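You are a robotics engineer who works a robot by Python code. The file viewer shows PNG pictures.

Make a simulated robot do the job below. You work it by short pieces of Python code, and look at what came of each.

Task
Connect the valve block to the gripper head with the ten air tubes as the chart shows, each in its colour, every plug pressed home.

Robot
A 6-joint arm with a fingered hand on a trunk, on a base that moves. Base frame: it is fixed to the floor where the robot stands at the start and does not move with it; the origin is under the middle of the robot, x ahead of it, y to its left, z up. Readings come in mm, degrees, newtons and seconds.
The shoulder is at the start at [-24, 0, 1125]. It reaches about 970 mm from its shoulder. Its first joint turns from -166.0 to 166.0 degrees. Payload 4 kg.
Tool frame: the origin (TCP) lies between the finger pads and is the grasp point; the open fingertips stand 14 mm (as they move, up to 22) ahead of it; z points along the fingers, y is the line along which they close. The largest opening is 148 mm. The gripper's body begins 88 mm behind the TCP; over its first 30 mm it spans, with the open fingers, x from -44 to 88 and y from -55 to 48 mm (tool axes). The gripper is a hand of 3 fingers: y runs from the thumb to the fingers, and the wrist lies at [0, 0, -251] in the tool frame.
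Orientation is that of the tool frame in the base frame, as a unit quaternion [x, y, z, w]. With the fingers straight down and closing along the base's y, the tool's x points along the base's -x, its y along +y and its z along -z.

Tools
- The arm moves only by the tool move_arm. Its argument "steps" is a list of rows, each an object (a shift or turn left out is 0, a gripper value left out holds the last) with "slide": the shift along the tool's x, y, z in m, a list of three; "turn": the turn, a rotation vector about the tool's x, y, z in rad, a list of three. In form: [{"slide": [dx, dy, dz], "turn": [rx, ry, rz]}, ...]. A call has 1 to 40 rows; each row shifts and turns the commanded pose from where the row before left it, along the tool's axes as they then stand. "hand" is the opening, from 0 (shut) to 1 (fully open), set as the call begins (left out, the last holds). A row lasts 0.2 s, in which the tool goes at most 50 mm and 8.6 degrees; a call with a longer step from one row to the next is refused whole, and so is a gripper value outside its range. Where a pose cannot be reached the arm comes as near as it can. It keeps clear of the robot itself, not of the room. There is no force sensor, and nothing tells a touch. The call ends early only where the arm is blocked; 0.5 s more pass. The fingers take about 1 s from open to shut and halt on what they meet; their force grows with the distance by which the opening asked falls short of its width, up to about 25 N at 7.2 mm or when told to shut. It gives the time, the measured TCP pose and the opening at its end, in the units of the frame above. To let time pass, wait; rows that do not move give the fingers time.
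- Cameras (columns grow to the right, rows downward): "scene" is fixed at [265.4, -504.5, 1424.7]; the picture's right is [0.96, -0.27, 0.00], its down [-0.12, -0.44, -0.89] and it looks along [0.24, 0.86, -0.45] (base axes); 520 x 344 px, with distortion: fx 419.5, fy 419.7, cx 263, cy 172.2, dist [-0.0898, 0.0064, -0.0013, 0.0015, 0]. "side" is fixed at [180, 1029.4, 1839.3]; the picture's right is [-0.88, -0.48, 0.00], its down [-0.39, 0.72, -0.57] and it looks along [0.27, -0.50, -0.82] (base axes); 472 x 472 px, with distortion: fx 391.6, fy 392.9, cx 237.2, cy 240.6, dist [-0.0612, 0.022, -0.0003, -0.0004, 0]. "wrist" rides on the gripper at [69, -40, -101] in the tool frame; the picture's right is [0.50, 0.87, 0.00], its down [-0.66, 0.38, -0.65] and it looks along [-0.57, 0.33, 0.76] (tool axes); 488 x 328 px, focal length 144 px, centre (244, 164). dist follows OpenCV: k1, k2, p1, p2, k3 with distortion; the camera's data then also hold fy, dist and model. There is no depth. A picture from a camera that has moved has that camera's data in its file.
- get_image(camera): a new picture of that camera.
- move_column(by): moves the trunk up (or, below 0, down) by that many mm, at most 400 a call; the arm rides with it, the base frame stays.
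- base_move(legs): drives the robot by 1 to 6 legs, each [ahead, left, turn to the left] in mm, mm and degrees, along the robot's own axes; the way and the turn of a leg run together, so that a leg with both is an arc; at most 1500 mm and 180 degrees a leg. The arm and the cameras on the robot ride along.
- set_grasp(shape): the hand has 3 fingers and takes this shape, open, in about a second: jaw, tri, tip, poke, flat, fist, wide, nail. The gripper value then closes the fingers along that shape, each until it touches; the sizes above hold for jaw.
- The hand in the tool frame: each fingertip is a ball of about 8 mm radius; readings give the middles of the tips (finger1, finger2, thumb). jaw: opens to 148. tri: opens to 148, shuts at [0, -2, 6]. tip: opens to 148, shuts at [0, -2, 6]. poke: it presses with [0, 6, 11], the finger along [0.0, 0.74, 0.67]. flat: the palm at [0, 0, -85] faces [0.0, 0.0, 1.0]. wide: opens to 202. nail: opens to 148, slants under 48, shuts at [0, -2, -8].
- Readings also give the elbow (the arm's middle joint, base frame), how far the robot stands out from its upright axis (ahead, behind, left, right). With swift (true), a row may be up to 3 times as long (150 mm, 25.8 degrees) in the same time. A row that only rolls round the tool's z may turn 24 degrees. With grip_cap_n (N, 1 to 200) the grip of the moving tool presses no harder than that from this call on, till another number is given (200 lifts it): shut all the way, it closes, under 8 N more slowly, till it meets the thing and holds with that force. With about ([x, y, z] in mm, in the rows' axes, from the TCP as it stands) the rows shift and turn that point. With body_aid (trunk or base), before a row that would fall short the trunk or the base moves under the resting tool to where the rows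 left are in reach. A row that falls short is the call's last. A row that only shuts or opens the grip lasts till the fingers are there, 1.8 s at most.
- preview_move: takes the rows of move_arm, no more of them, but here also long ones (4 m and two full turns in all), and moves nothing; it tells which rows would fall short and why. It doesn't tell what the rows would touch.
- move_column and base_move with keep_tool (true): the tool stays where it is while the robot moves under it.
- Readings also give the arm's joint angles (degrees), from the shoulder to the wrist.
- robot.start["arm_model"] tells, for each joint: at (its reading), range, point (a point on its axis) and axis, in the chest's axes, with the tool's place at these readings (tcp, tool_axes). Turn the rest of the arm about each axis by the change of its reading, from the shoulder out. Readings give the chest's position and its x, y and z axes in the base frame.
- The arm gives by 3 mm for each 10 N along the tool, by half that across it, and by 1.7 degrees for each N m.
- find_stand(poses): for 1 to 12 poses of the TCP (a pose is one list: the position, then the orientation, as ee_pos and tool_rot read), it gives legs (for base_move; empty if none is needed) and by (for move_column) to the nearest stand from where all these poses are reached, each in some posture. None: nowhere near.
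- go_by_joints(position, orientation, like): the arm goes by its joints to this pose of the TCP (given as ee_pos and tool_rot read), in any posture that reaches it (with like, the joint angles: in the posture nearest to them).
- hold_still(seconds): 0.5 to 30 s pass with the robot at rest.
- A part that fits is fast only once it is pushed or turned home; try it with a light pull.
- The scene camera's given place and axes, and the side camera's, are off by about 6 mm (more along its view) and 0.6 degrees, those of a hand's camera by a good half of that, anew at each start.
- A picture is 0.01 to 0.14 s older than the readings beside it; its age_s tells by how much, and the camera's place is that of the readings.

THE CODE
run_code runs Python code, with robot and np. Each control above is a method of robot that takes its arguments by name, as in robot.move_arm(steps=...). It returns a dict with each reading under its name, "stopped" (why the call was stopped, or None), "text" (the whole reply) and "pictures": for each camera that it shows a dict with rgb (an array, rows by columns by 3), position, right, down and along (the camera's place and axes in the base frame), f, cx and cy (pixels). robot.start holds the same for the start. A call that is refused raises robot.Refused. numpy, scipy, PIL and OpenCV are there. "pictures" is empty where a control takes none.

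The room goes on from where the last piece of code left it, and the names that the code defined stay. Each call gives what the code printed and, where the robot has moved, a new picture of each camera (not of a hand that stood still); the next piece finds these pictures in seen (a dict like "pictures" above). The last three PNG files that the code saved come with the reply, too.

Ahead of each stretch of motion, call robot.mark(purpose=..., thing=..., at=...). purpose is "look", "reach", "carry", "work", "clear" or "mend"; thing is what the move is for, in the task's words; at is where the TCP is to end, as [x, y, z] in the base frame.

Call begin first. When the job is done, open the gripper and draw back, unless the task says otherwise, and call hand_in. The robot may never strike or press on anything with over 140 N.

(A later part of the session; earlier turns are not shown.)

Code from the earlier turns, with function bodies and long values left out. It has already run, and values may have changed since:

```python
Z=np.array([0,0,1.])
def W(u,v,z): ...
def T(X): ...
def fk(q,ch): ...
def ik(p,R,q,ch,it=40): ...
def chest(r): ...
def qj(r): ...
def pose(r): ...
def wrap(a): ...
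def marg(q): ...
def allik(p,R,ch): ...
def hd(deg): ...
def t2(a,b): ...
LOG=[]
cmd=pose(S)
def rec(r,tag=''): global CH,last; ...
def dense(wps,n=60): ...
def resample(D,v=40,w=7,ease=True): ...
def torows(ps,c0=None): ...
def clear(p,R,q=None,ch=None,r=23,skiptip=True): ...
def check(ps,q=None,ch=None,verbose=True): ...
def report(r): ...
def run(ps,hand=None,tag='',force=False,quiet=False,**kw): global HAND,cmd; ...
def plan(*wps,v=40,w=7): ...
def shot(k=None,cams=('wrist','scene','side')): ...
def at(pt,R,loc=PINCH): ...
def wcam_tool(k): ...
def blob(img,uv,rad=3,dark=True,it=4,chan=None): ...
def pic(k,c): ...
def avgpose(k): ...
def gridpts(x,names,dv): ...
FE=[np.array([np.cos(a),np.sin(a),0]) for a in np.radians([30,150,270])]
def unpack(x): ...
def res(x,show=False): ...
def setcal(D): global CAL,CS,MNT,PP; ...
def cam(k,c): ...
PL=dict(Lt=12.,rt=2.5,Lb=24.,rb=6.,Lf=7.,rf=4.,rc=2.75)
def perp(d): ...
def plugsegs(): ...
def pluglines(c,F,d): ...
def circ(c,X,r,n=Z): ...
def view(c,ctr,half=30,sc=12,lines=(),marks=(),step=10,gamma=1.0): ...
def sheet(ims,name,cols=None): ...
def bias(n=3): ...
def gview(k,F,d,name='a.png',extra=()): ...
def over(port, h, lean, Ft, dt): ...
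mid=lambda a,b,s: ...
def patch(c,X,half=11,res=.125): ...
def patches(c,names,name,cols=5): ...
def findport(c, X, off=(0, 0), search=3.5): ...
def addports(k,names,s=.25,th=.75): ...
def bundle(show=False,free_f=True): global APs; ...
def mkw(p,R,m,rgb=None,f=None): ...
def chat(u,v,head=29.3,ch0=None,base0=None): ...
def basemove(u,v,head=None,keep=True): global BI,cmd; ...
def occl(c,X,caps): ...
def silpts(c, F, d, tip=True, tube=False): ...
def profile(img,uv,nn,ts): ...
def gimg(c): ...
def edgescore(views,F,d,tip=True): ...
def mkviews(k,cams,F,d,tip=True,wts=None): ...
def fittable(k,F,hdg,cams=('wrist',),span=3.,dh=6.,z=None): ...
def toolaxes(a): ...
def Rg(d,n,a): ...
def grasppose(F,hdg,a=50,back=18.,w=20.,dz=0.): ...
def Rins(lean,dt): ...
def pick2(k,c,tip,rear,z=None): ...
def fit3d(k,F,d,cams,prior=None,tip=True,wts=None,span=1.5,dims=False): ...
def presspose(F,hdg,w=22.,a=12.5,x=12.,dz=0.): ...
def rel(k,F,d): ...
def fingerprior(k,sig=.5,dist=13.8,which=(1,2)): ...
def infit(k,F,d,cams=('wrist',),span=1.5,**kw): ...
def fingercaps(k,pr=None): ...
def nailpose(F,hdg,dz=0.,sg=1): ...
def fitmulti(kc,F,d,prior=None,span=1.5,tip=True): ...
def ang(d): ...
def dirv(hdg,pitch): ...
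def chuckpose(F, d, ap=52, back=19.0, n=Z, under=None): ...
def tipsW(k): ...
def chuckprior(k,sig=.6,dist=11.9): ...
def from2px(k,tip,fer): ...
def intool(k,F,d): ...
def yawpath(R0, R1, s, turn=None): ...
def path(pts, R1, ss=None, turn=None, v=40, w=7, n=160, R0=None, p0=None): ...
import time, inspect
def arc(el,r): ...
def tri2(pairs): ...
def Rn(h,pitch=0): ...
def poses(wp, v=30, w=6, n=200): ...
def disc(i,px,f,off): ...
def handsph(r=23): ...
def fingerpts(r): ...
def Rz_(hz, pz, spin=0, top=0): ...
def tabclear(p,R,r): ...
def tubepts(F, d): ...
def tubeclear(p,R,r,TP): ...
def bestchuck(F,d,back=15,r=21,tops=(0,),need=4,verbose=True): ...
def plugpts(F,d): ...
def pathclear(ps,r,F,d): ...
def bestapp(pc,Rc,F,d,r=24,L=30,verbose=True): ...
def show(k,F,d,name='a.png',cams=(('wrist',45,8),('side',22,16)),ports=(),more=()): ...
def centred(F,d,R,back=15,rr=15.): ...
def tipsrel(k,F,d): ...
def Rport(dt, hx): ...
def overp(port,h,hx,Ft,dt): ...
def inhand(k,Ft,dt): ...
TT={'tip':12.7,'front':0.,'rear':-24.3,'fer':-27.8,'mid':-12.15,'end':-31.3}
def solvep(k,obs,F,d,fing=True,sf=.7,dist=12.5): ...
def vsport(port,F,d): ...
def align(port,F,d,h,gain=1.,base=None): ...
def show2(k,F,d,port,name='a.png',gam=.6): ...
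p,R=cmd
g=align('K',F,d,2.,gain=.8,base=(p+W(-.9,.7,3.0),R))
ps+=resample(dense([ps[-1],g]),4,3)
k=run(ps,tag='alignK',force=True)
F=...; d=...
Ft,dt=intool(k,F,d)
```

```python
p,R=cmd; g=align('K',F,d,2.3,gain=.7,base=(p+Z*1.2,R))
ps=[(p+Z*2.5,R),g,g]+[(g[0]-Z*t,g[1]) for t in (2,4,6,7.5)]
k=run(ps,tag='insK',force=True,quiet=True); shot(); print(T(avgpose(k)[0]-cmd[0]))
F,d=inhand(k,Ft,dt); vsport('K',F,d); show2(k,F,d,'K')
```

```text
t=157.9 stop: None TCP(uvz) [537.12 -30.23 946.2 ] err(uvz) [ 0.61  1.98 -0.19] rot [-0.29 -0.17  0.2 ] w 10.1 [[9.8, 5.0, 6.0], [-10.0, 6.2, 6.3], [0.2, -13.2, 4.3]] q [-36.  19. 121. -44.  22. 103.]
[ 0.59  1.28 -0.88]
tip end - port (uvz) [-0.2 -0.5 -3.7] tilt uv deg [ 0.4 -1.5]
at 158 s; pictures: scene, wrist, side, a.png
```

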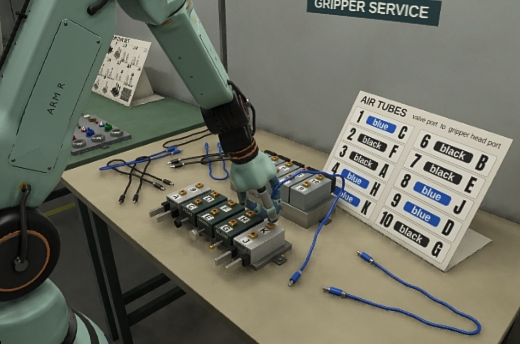

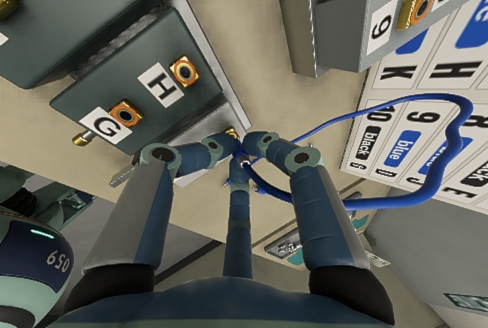

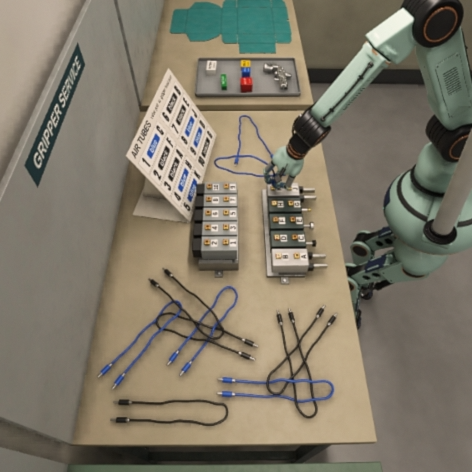

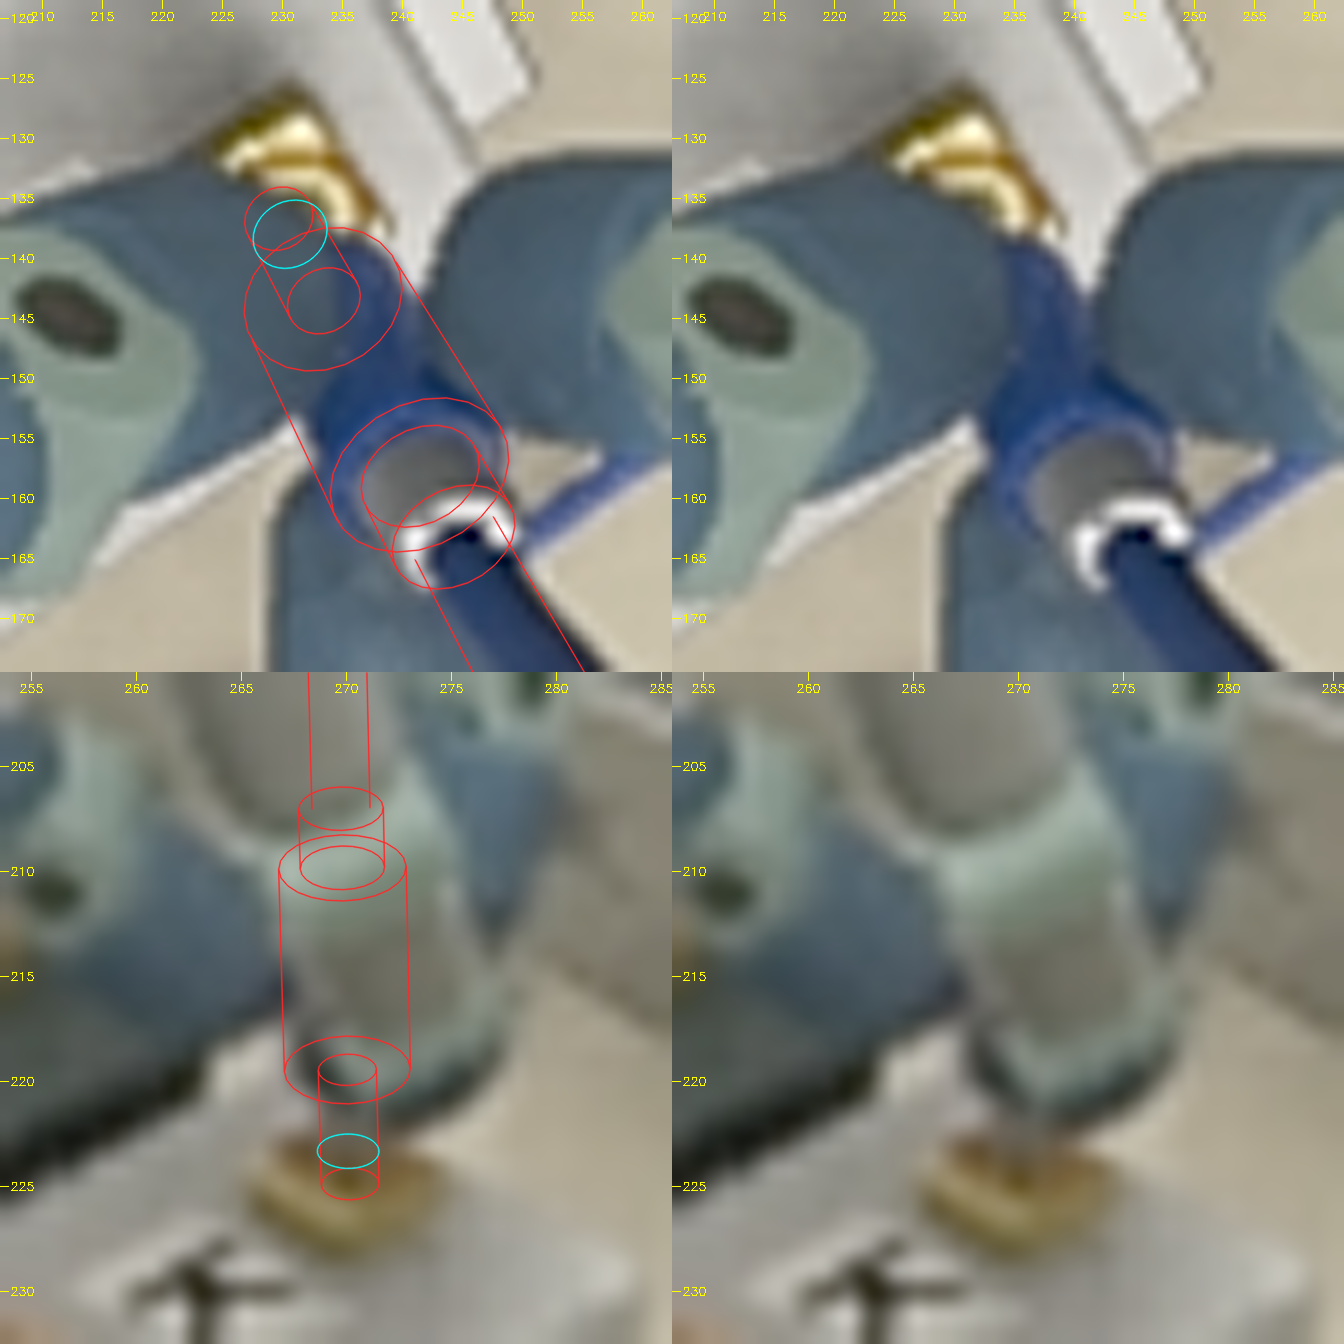

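```python
p,R=cmd
k=run([(p-Z*t,R) for t in (0,2,4,6,8,9)],tag='insK',force=True,quiet=True,grip_cap_n=8); shot(); print(T(avgpose(k)[0]-cmd[0]))
F,d=inhand(k,Ft,dt); vsport('K',F,d); show2(k,F,d,'K')
```

```text
t=159.2 stop: None TCP(uvz) [538.14 -31.48 939.3 ] err(uvz) [1.62 0.72 1.91] rot [-0.25 -0.4   0.06] w 9.3 [[9.8, 5.7, 6.2], [-10.9, 7.1, 6.2], [-0.2, -12.4, 5.0]] q [-36.  20. 121. -46.  21. 105.]
[1.25 0.23 1.51]
tip end - port (uvz) [  0.5  -1.6 -10.3] tilt uv deg [ 0.6 -1.5]
at 159 s; pictures: scene, wrist, side, a.png
```

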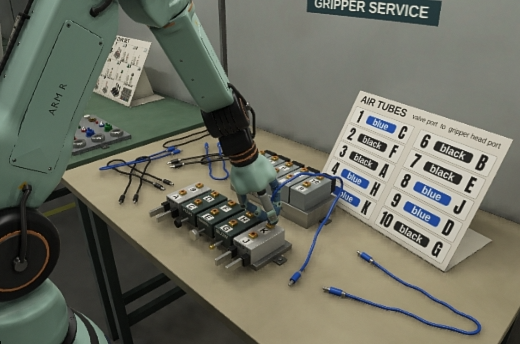

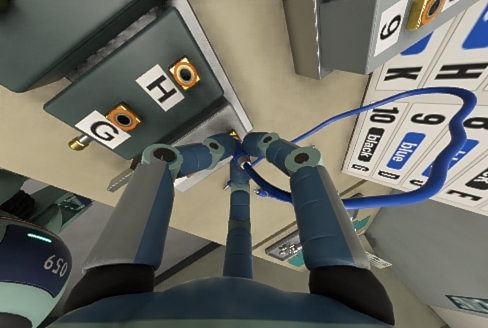

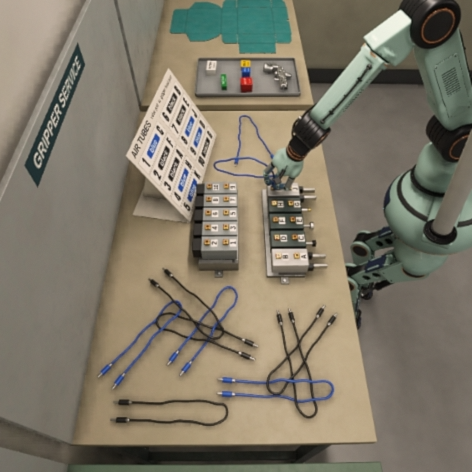

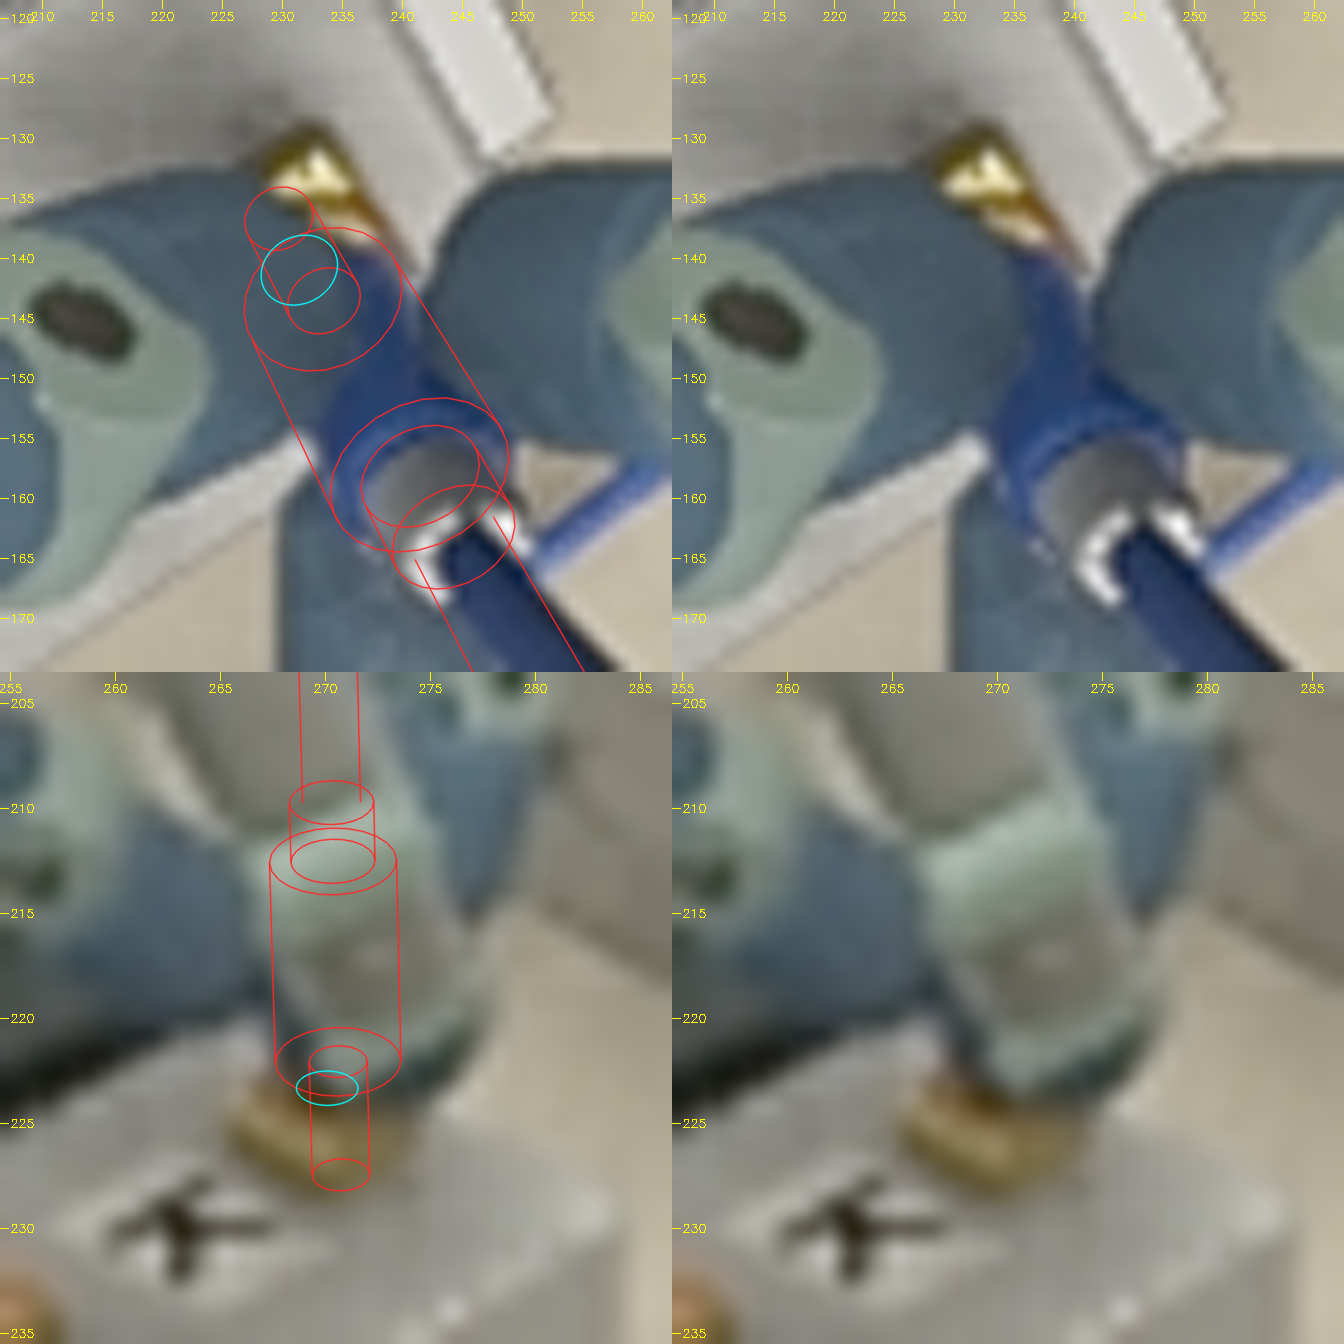

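```python
p,R=cmd
k=run([(p-Z*t,R) for t in (0,1.5,3,4.5,6,7)],tag='insK',force=True,quiet=True,grip_cap_n=12); shot(); print(T(avgpose(k)[0]-cmd[0]))
F,d=inhand(k,Ft,dt); vsport('K',F,d); show2(k,PP['K'],-Z,'K')
```

```text
t=160.9 stop: None TCP(uvz) [537.32 -30.68 932.3 ] err(uvz) [0.81 1.52 1.91] rot [-0.27 -0.52  0.13] w 11.0 [[9.8, 5.7, 6.2], [-9.9, 6.4, 6.2], [0.4, -10.1, 4.0]] q [-36.  21. 121. -48.  21. 107.]
[0.92 0.82 1.9 ]
tip end - port (uvz) [  0.2  -1.  -16.9] tilt uv deg [ 0.6 -1.5]
at 161 s; pictures: scene, wrist, side, a.png
```

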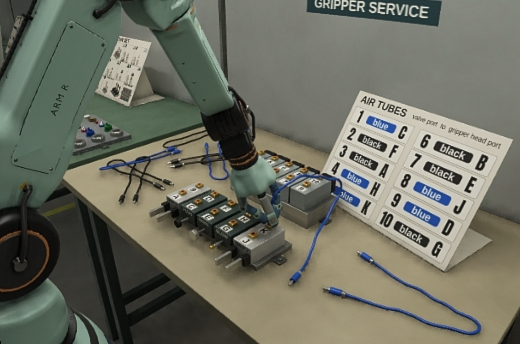

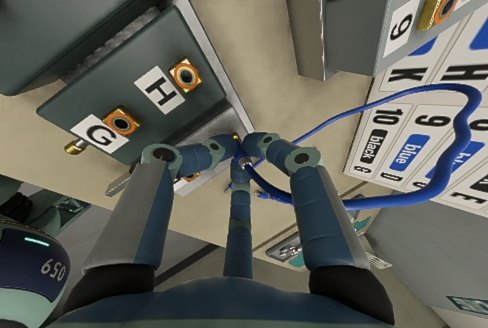

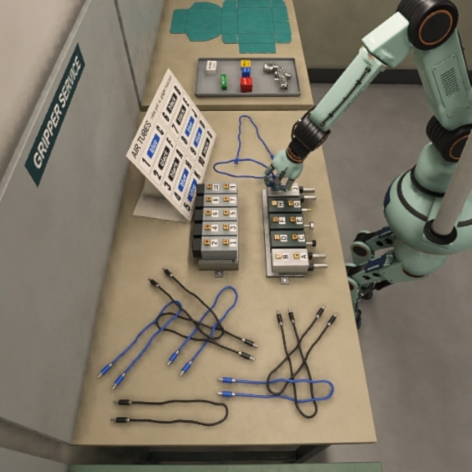

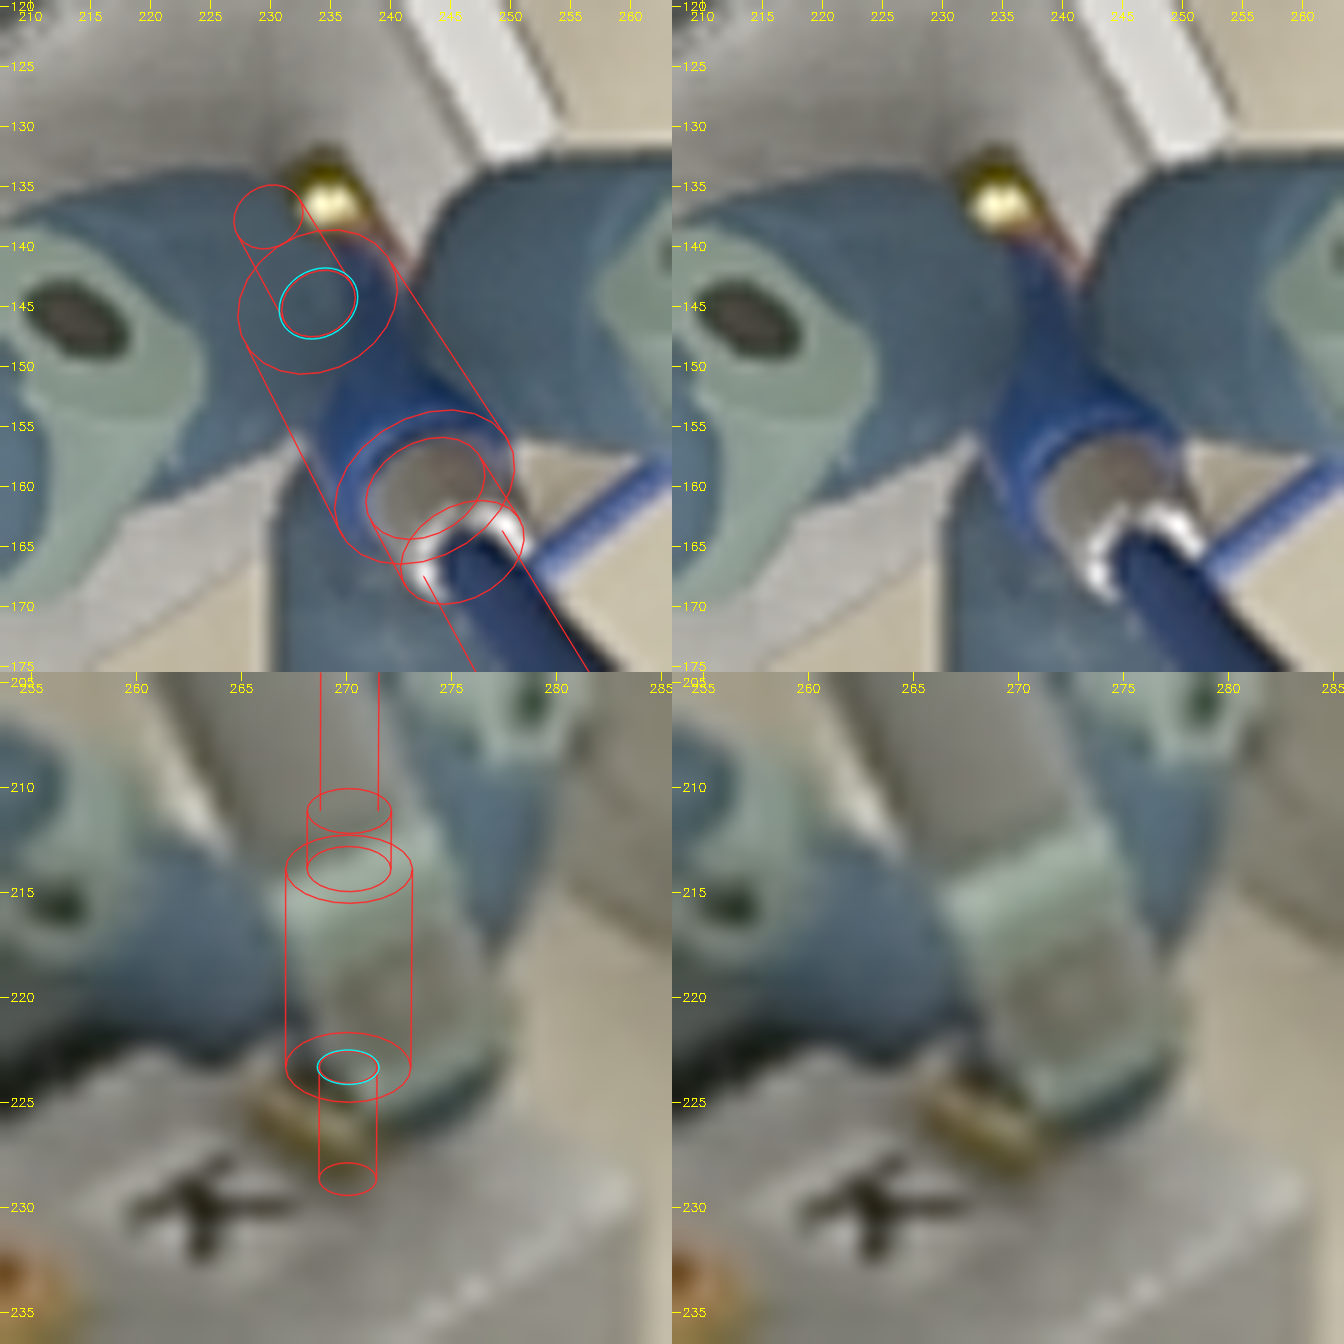

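```python
p,R=cmd
k1=run([(p-Z*t,R) for t in (1.5,3)],tag='pressK',force=True,quiet=True); shot(); print(T(avgpose(k1)[0]-cmd[0]))
p,R=cmd
robot.mark(purpose='work',thing='light pull on plug in port K',at=[float(x) for x in p+Z*10])
k=run([(p+Z*t,R) for t in (4,7.5,10.5)],tag='pullK',force=True,quiet=True); shot(); print(T(avgpose(k)[0]-cmd[0]))
def homeview(ks,port,name='a.png'):
    ims=[]
    for c_,h,s_ in (('wrist',24,13),('scene',14,22)):
        for kk in ks:
            cc=cam(kk,c_); ims.append(view(cc,cc.proj(PP[port]+Z*10),h,s_,pluglines(cc,PP[port],-Z),gamma=.6,step=5))
    sheet(ims,name,len(ks))
homeview([k1-1,k1,k],'K')
```

```text
t=161.9 stop: None TCP(uvz) [536.74 -30.7  933.  ] err(uvz) [0.23 1.5  5.61] rot [-0.16 -0.52  0.15] w 11.2 [[9.8, 5.7, 6.2], [-9.8, 7.5, 4.5], [0.4, -10.1, 4.0]] q [-36.  21. 121. -49.  20. 108.]
[0.7  0.92 4.7 ]
t=163.0 stop: None TCP(uvz) [537.29 -30.55 935.2 ] err(uvz) [ 0.77  1.65 -2.69] rot [-0.16 -0.04  0.15] w 9.6 [[9.2, 5.4, 5.5], [-11.0, 5.9, 6.0], [0.2, -13.0, 4.9]] q [-36.  21. 121. -47.  21. 106.]
[ 1.02  0.63 -3.2 ]
at 163 s; pictures: scene, wrist, side, a.png
```

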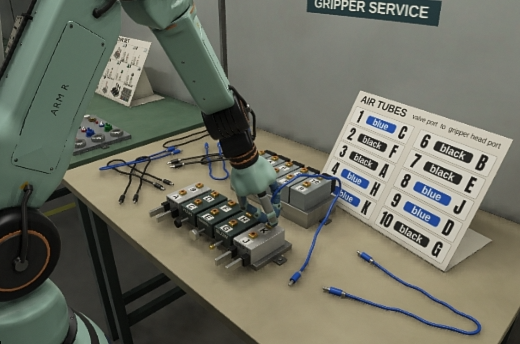

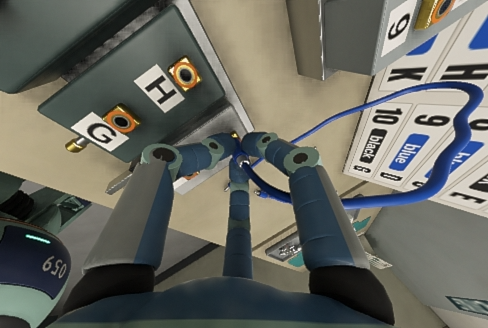

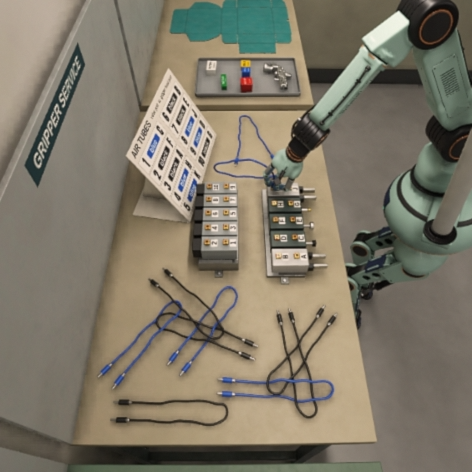

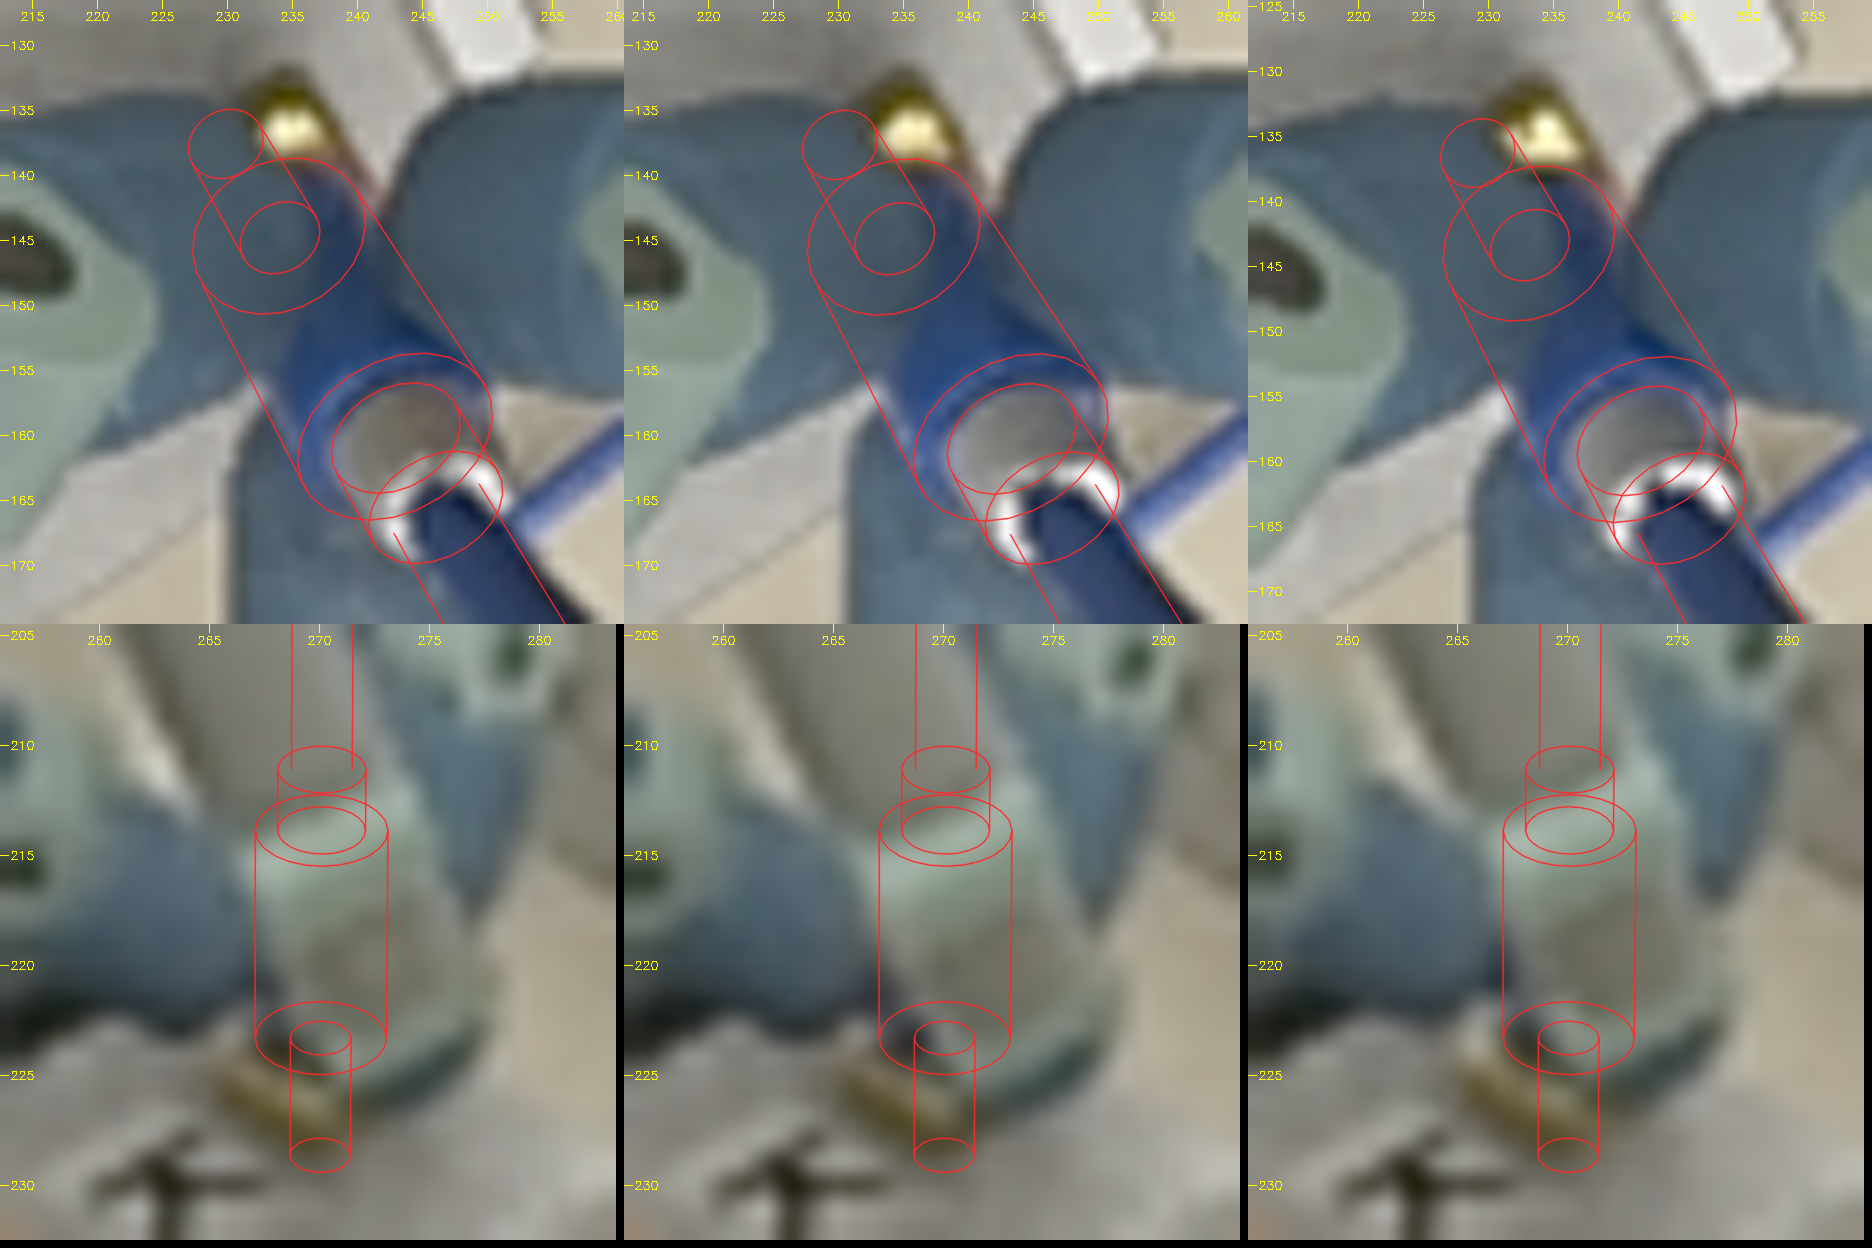

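```python
p,R=cmd
k2=run([(p+Z*t,R) for t in (1.5,3)],tag='pullK',force=True,quiet=True); shot(); print(T(avgpose(k2)[0]-cmd[0]))
homeview([k1,k,k2],'K'); k=k2
```

```text
t=163.7 stop: None TCP(uvz) [537.51 -30.56 936.2 ] err(uvz) [ 1.    1.64 -4.69] rot [-0.16 -0.04  0.15] w 9.1 [[9.2, 5.6, 6.1], [-11.2, 6.0, 6.5], [0.2, -13.0, 4.9]] q [-36.  20. 121. -46.  21. 105.]
[ 1.04  0.95 -4.52]
at 164 s; pictures: scene, wrist, side, a.png
```

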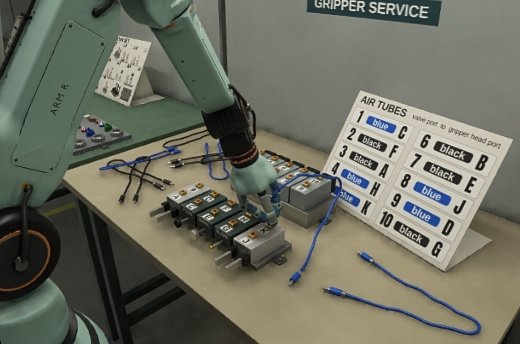

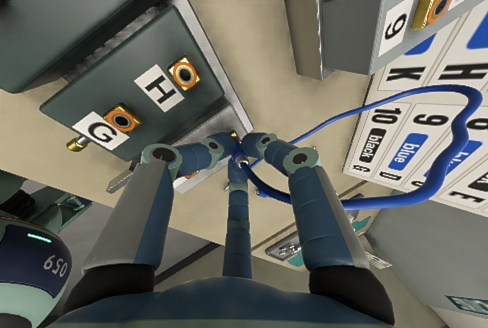

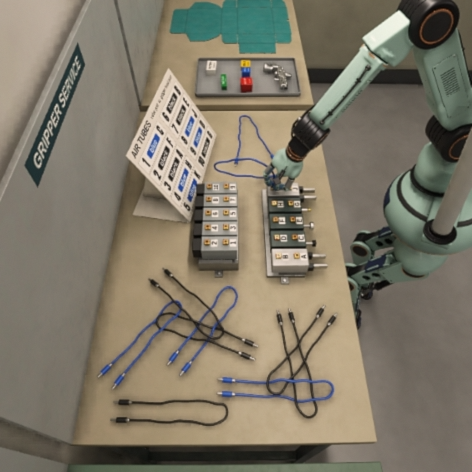

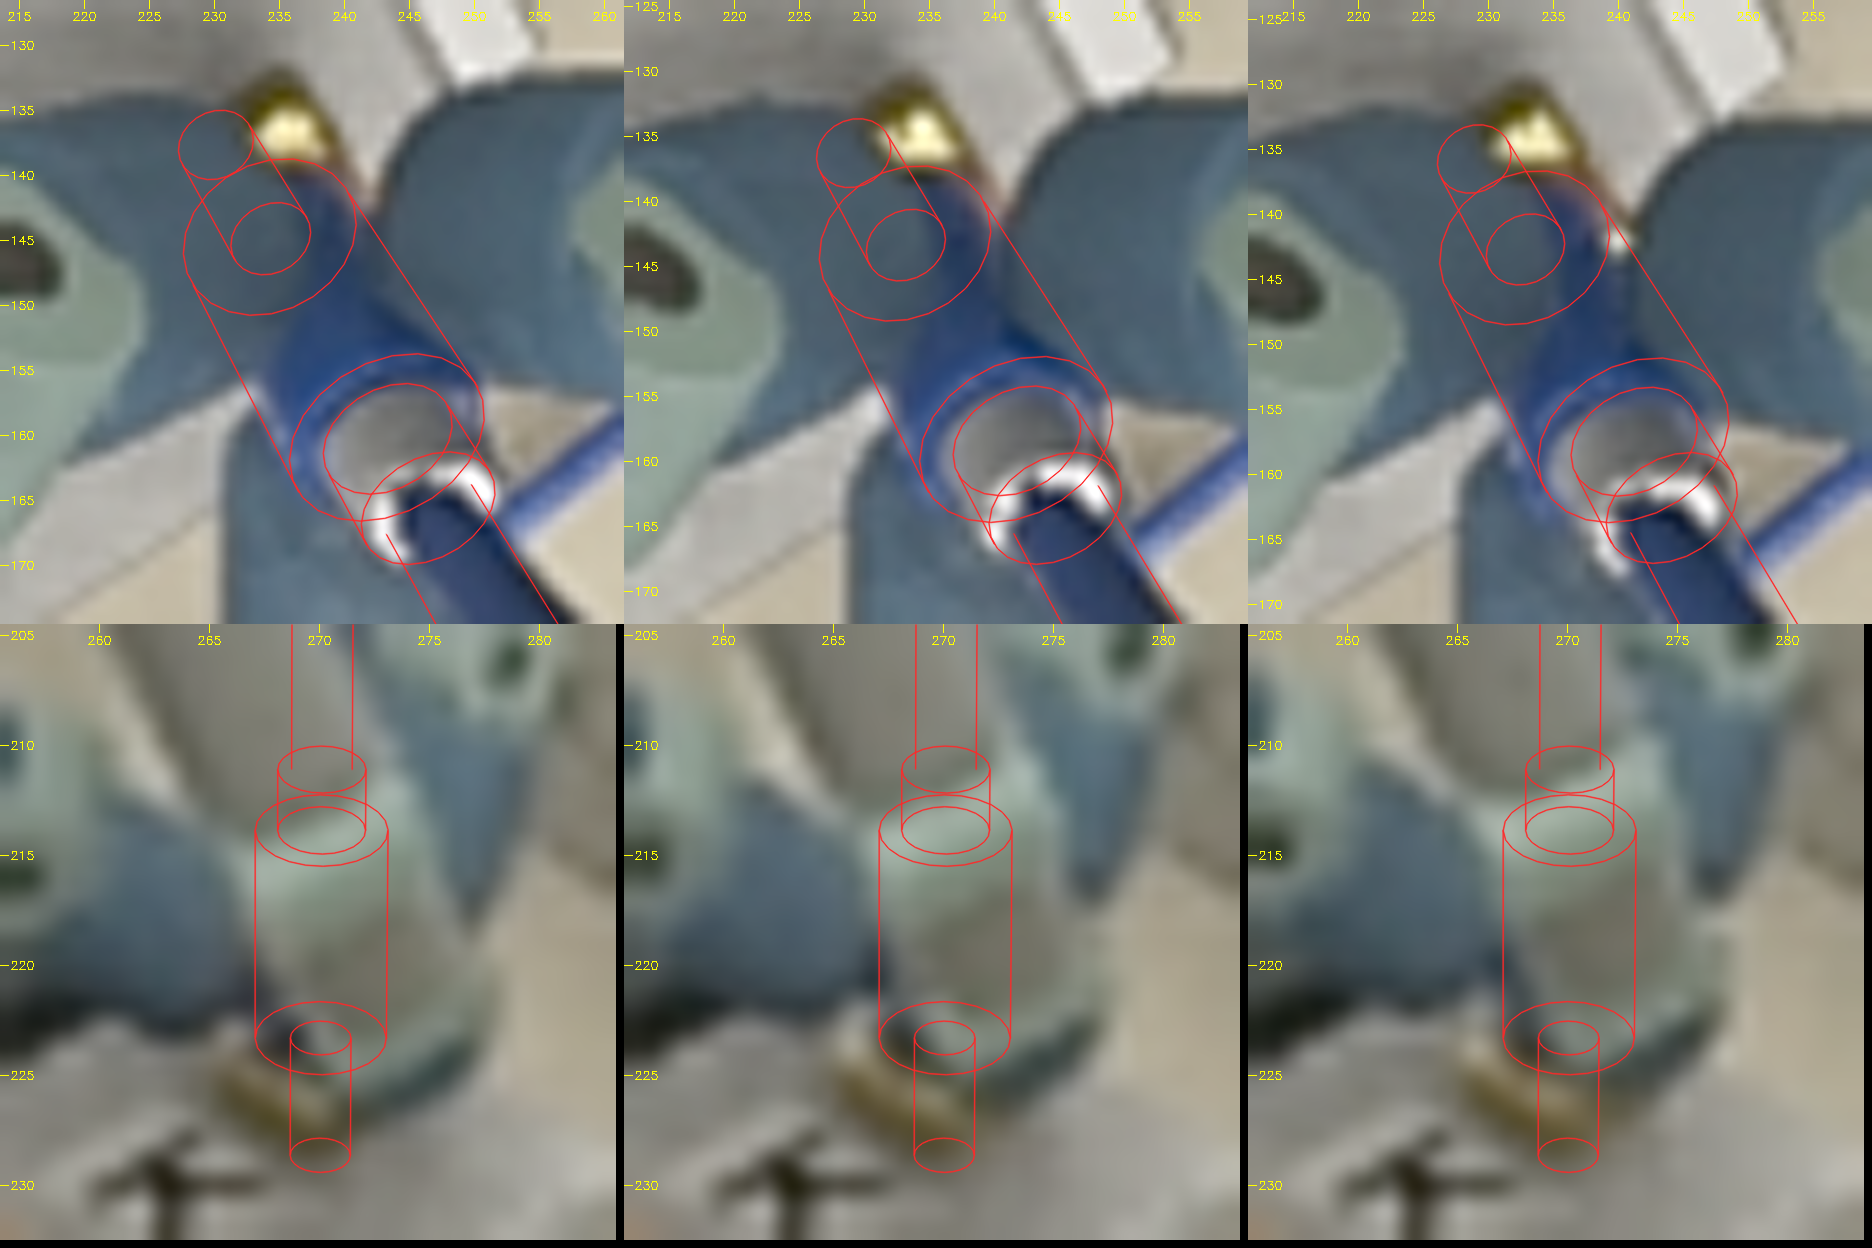

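```python
p,R=cmd; th=R@FE[2]; th[2]=0; th/=np.linalg.norm(th)
ps=[(p-Z*3,R),(p-Z*3,R),(p-Z*2,R)]+[(p+Z*a+th*b,R) for a,b in [(6,1),(22,4),(42,10),(60,18),(68,22)]]
robot.mark(purpose='clear',thing='blue tube plug in port K',at=[float(x) for x in ps[-1][0]])
k=run(ps[:1],tag='relax',force=True,quiet=True)
k=run(ps[1:],hand=40/148,tag='relK',force=True,quiet=True); shot()
homeview([k],'K','b.png')
s=cam(k,'scene'); c=cam(k,'wrist'); sd=cam(k,'side')
sheet([view(s,(300,230),70,5),view(sd,(255,165),45,8),view(c,(280,160),115,3,step=20),view(s,(270,215),18,19)],'a.png',2)
```

```text
t=164.2 stop: None TCP(uvz) [538.28 -30.41 935.  ] err(uvz) [ 1.76  1.79 -2.89] rot [-0.16 -0.15  0.16] w 9.2 [[9.2, 5.6, 6.1], [-11.2, 6.0, 6.5], [0.2, -13.0, 4.9]] q [-36.  21. 121. -46.  21. 106.]
t=166.8 stop: None TCP(uvz) [ 524.83  -12.89 1006.2 ] err(uvz) [-0.43  0.4  -2.69] rot [ 0.06 -0.03  0.18] w 41.2 [[24.2, 13.4, 5.8], [-24.3, 14.3, 5.4], [0.3, -28.3, 6.6]] q [-40.  12. 120. -34.  30.  95.]
at 167 s; pictures: scene, wrist, side, b.png, a.png
```

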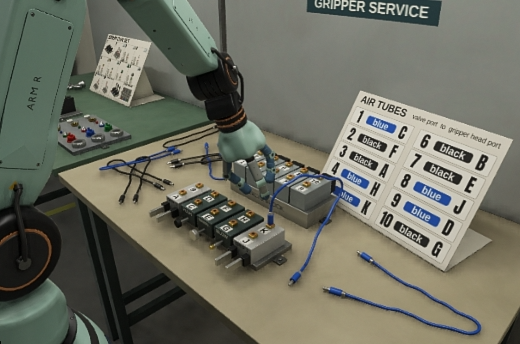

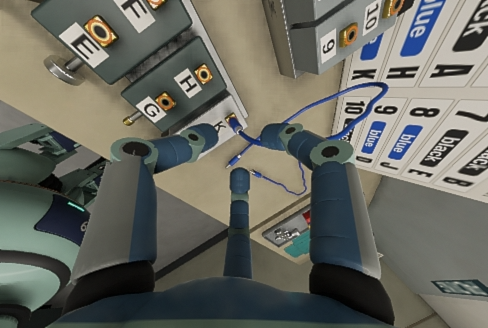

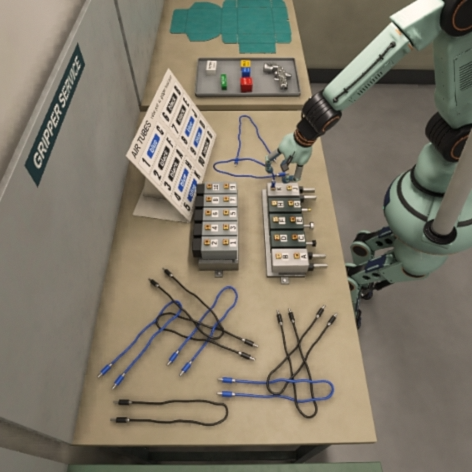

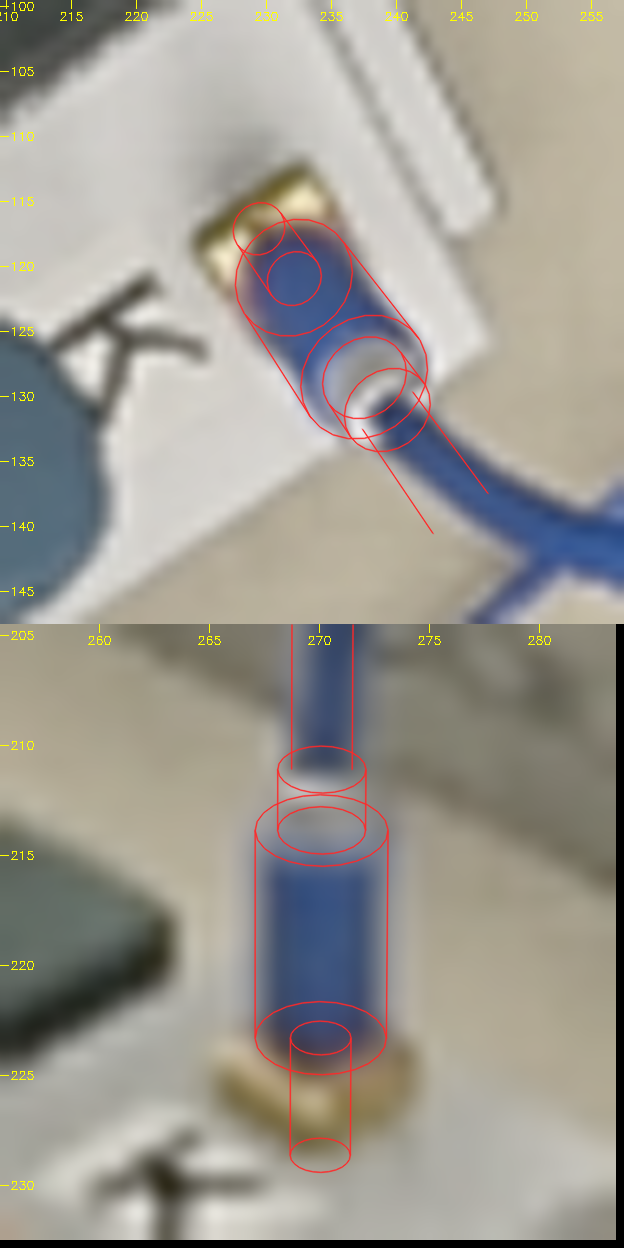

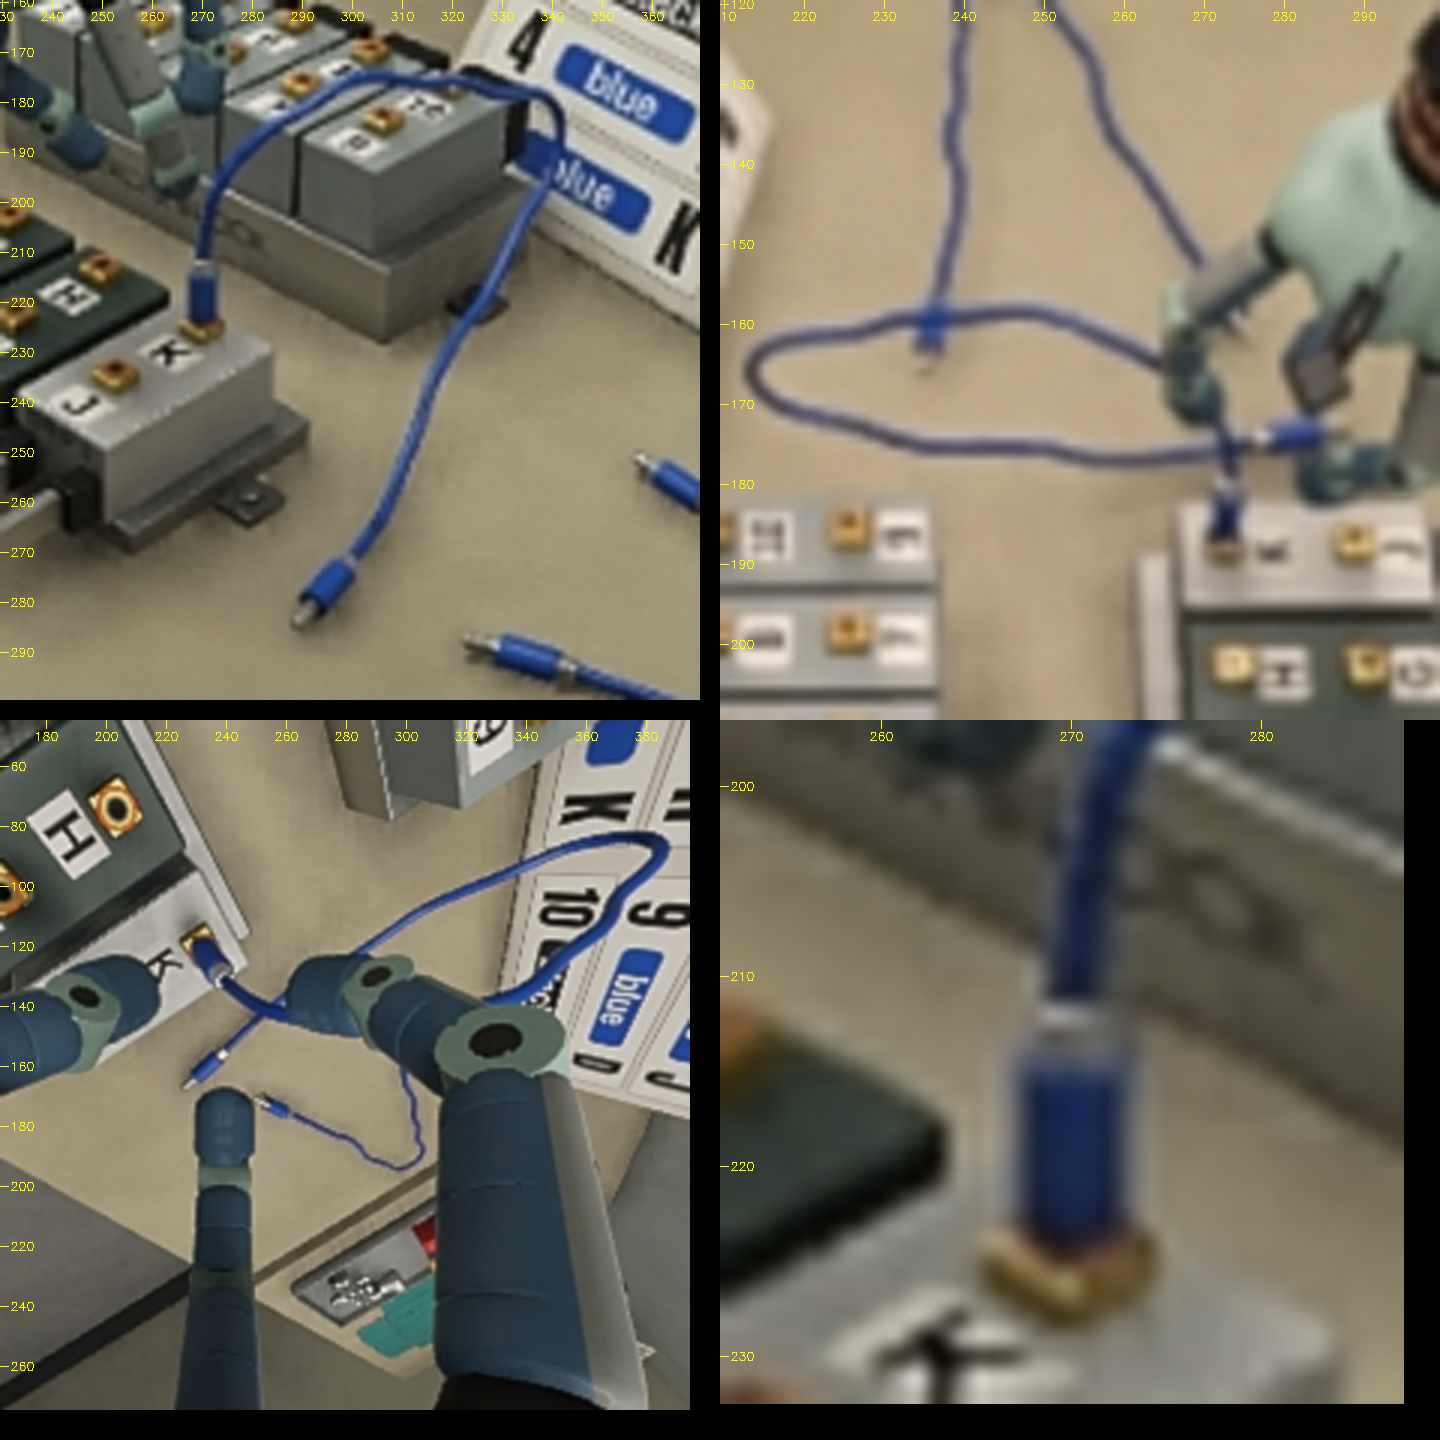

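```python
F,d=solvep(k,[('scene','tip',(288.8,284.3)),('scene','fer',(299.3,271.7)),('scene','mid',(295,277)),('wrist','tip',(226,167.3)),('wrist','fer',(239,156)),('side','mid',(281.2,173.7)),('side','fer',(277,174.2))],W(490,-165,857),hd(195),fing=False)
print(T(F),ang(d))
F,d=fitmulti([(k,'wrist'),(k,'scene'),(k,'side')],F,d); print(T(F),ang(d),T(F+14*d))
show(k,F,d,cams=(('wrist',20,16),('scene',20,16),('side',14,22)))
def tubetri(A,pa,B,pb):
    # points pa in camera A against a polyline pb in camera B
    pb=np.array(pb,float); t=np.linspace(0,len(pb)-1,300); Q=np.stack([np.interp(t,range(len(pb)),pb[:,i]) for i in (0,1)],1); out=[]
    for q in pa:
        r=A.ray(np.array(q,float)); X=A.p+np.arange(60,1600,1.)[:,None]*r; X=X[X[:,2]>780]; px=B.proj(X); D=np.linalg.norm(px[:,None]-Q[None],axis=2).min(1); i=D.argmin(); out.append(X[i]); print(q,T(X[i]).round(),D[i].round(1))
    return np.array(out)
TP=tubetri(s,[(305,264),(313,243),(319,230),(328,217),(336,201),(342,189)],sd,[(277,174.2),(270,176),(260,177),(250,175.5),(237,175.3),(225,172.5),(216,170),(213.5,166)])
TP2=tubetri(s,[(272,198),(280,185),(300,175),(320,175),(336,178)],sd,[(273,178),(272,170),(264,165),(250,158.5),(235,159.5),(217,162),(213.5,166)])
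```

```text
res [-0.1  0.6 -0.7  0.8  1.  -1.5 -1.   0.5  0.2  0.  -0.4  0.2 -0.6  0.2]
[ 485.02 -146.75  856.41] hdg 191.9 pitch -3.1
[ 484.57 -147.29  857.02] hdg 194.8 pitch 4.3 [ 471.08 -150.86  858.07]
(305, 264) [ 540. -133.  858.] 0.1
(313, 243) [ 588. -114.  877.] 0.1
(319, 230) [ 620. -104.  891.] 0.1
(328, 217) [661. -97. 903.] 0.1
(336, 201) [699. -89. 926.] 0.1
(342, 189) [723. -86. 947.] 0.1
(272, 198) [543. -33. 976.] 0.1
(280, 185) [ 563.  -36. 1000.] 0.1
(300, 175) [ 608.  -53. 1014.] 0.1
(320, 175) [ 661.  -66. 1000.] 0.1
(336, 178) [706. -79. 980.] 0.0
at 167 s; pictures: a.png
```

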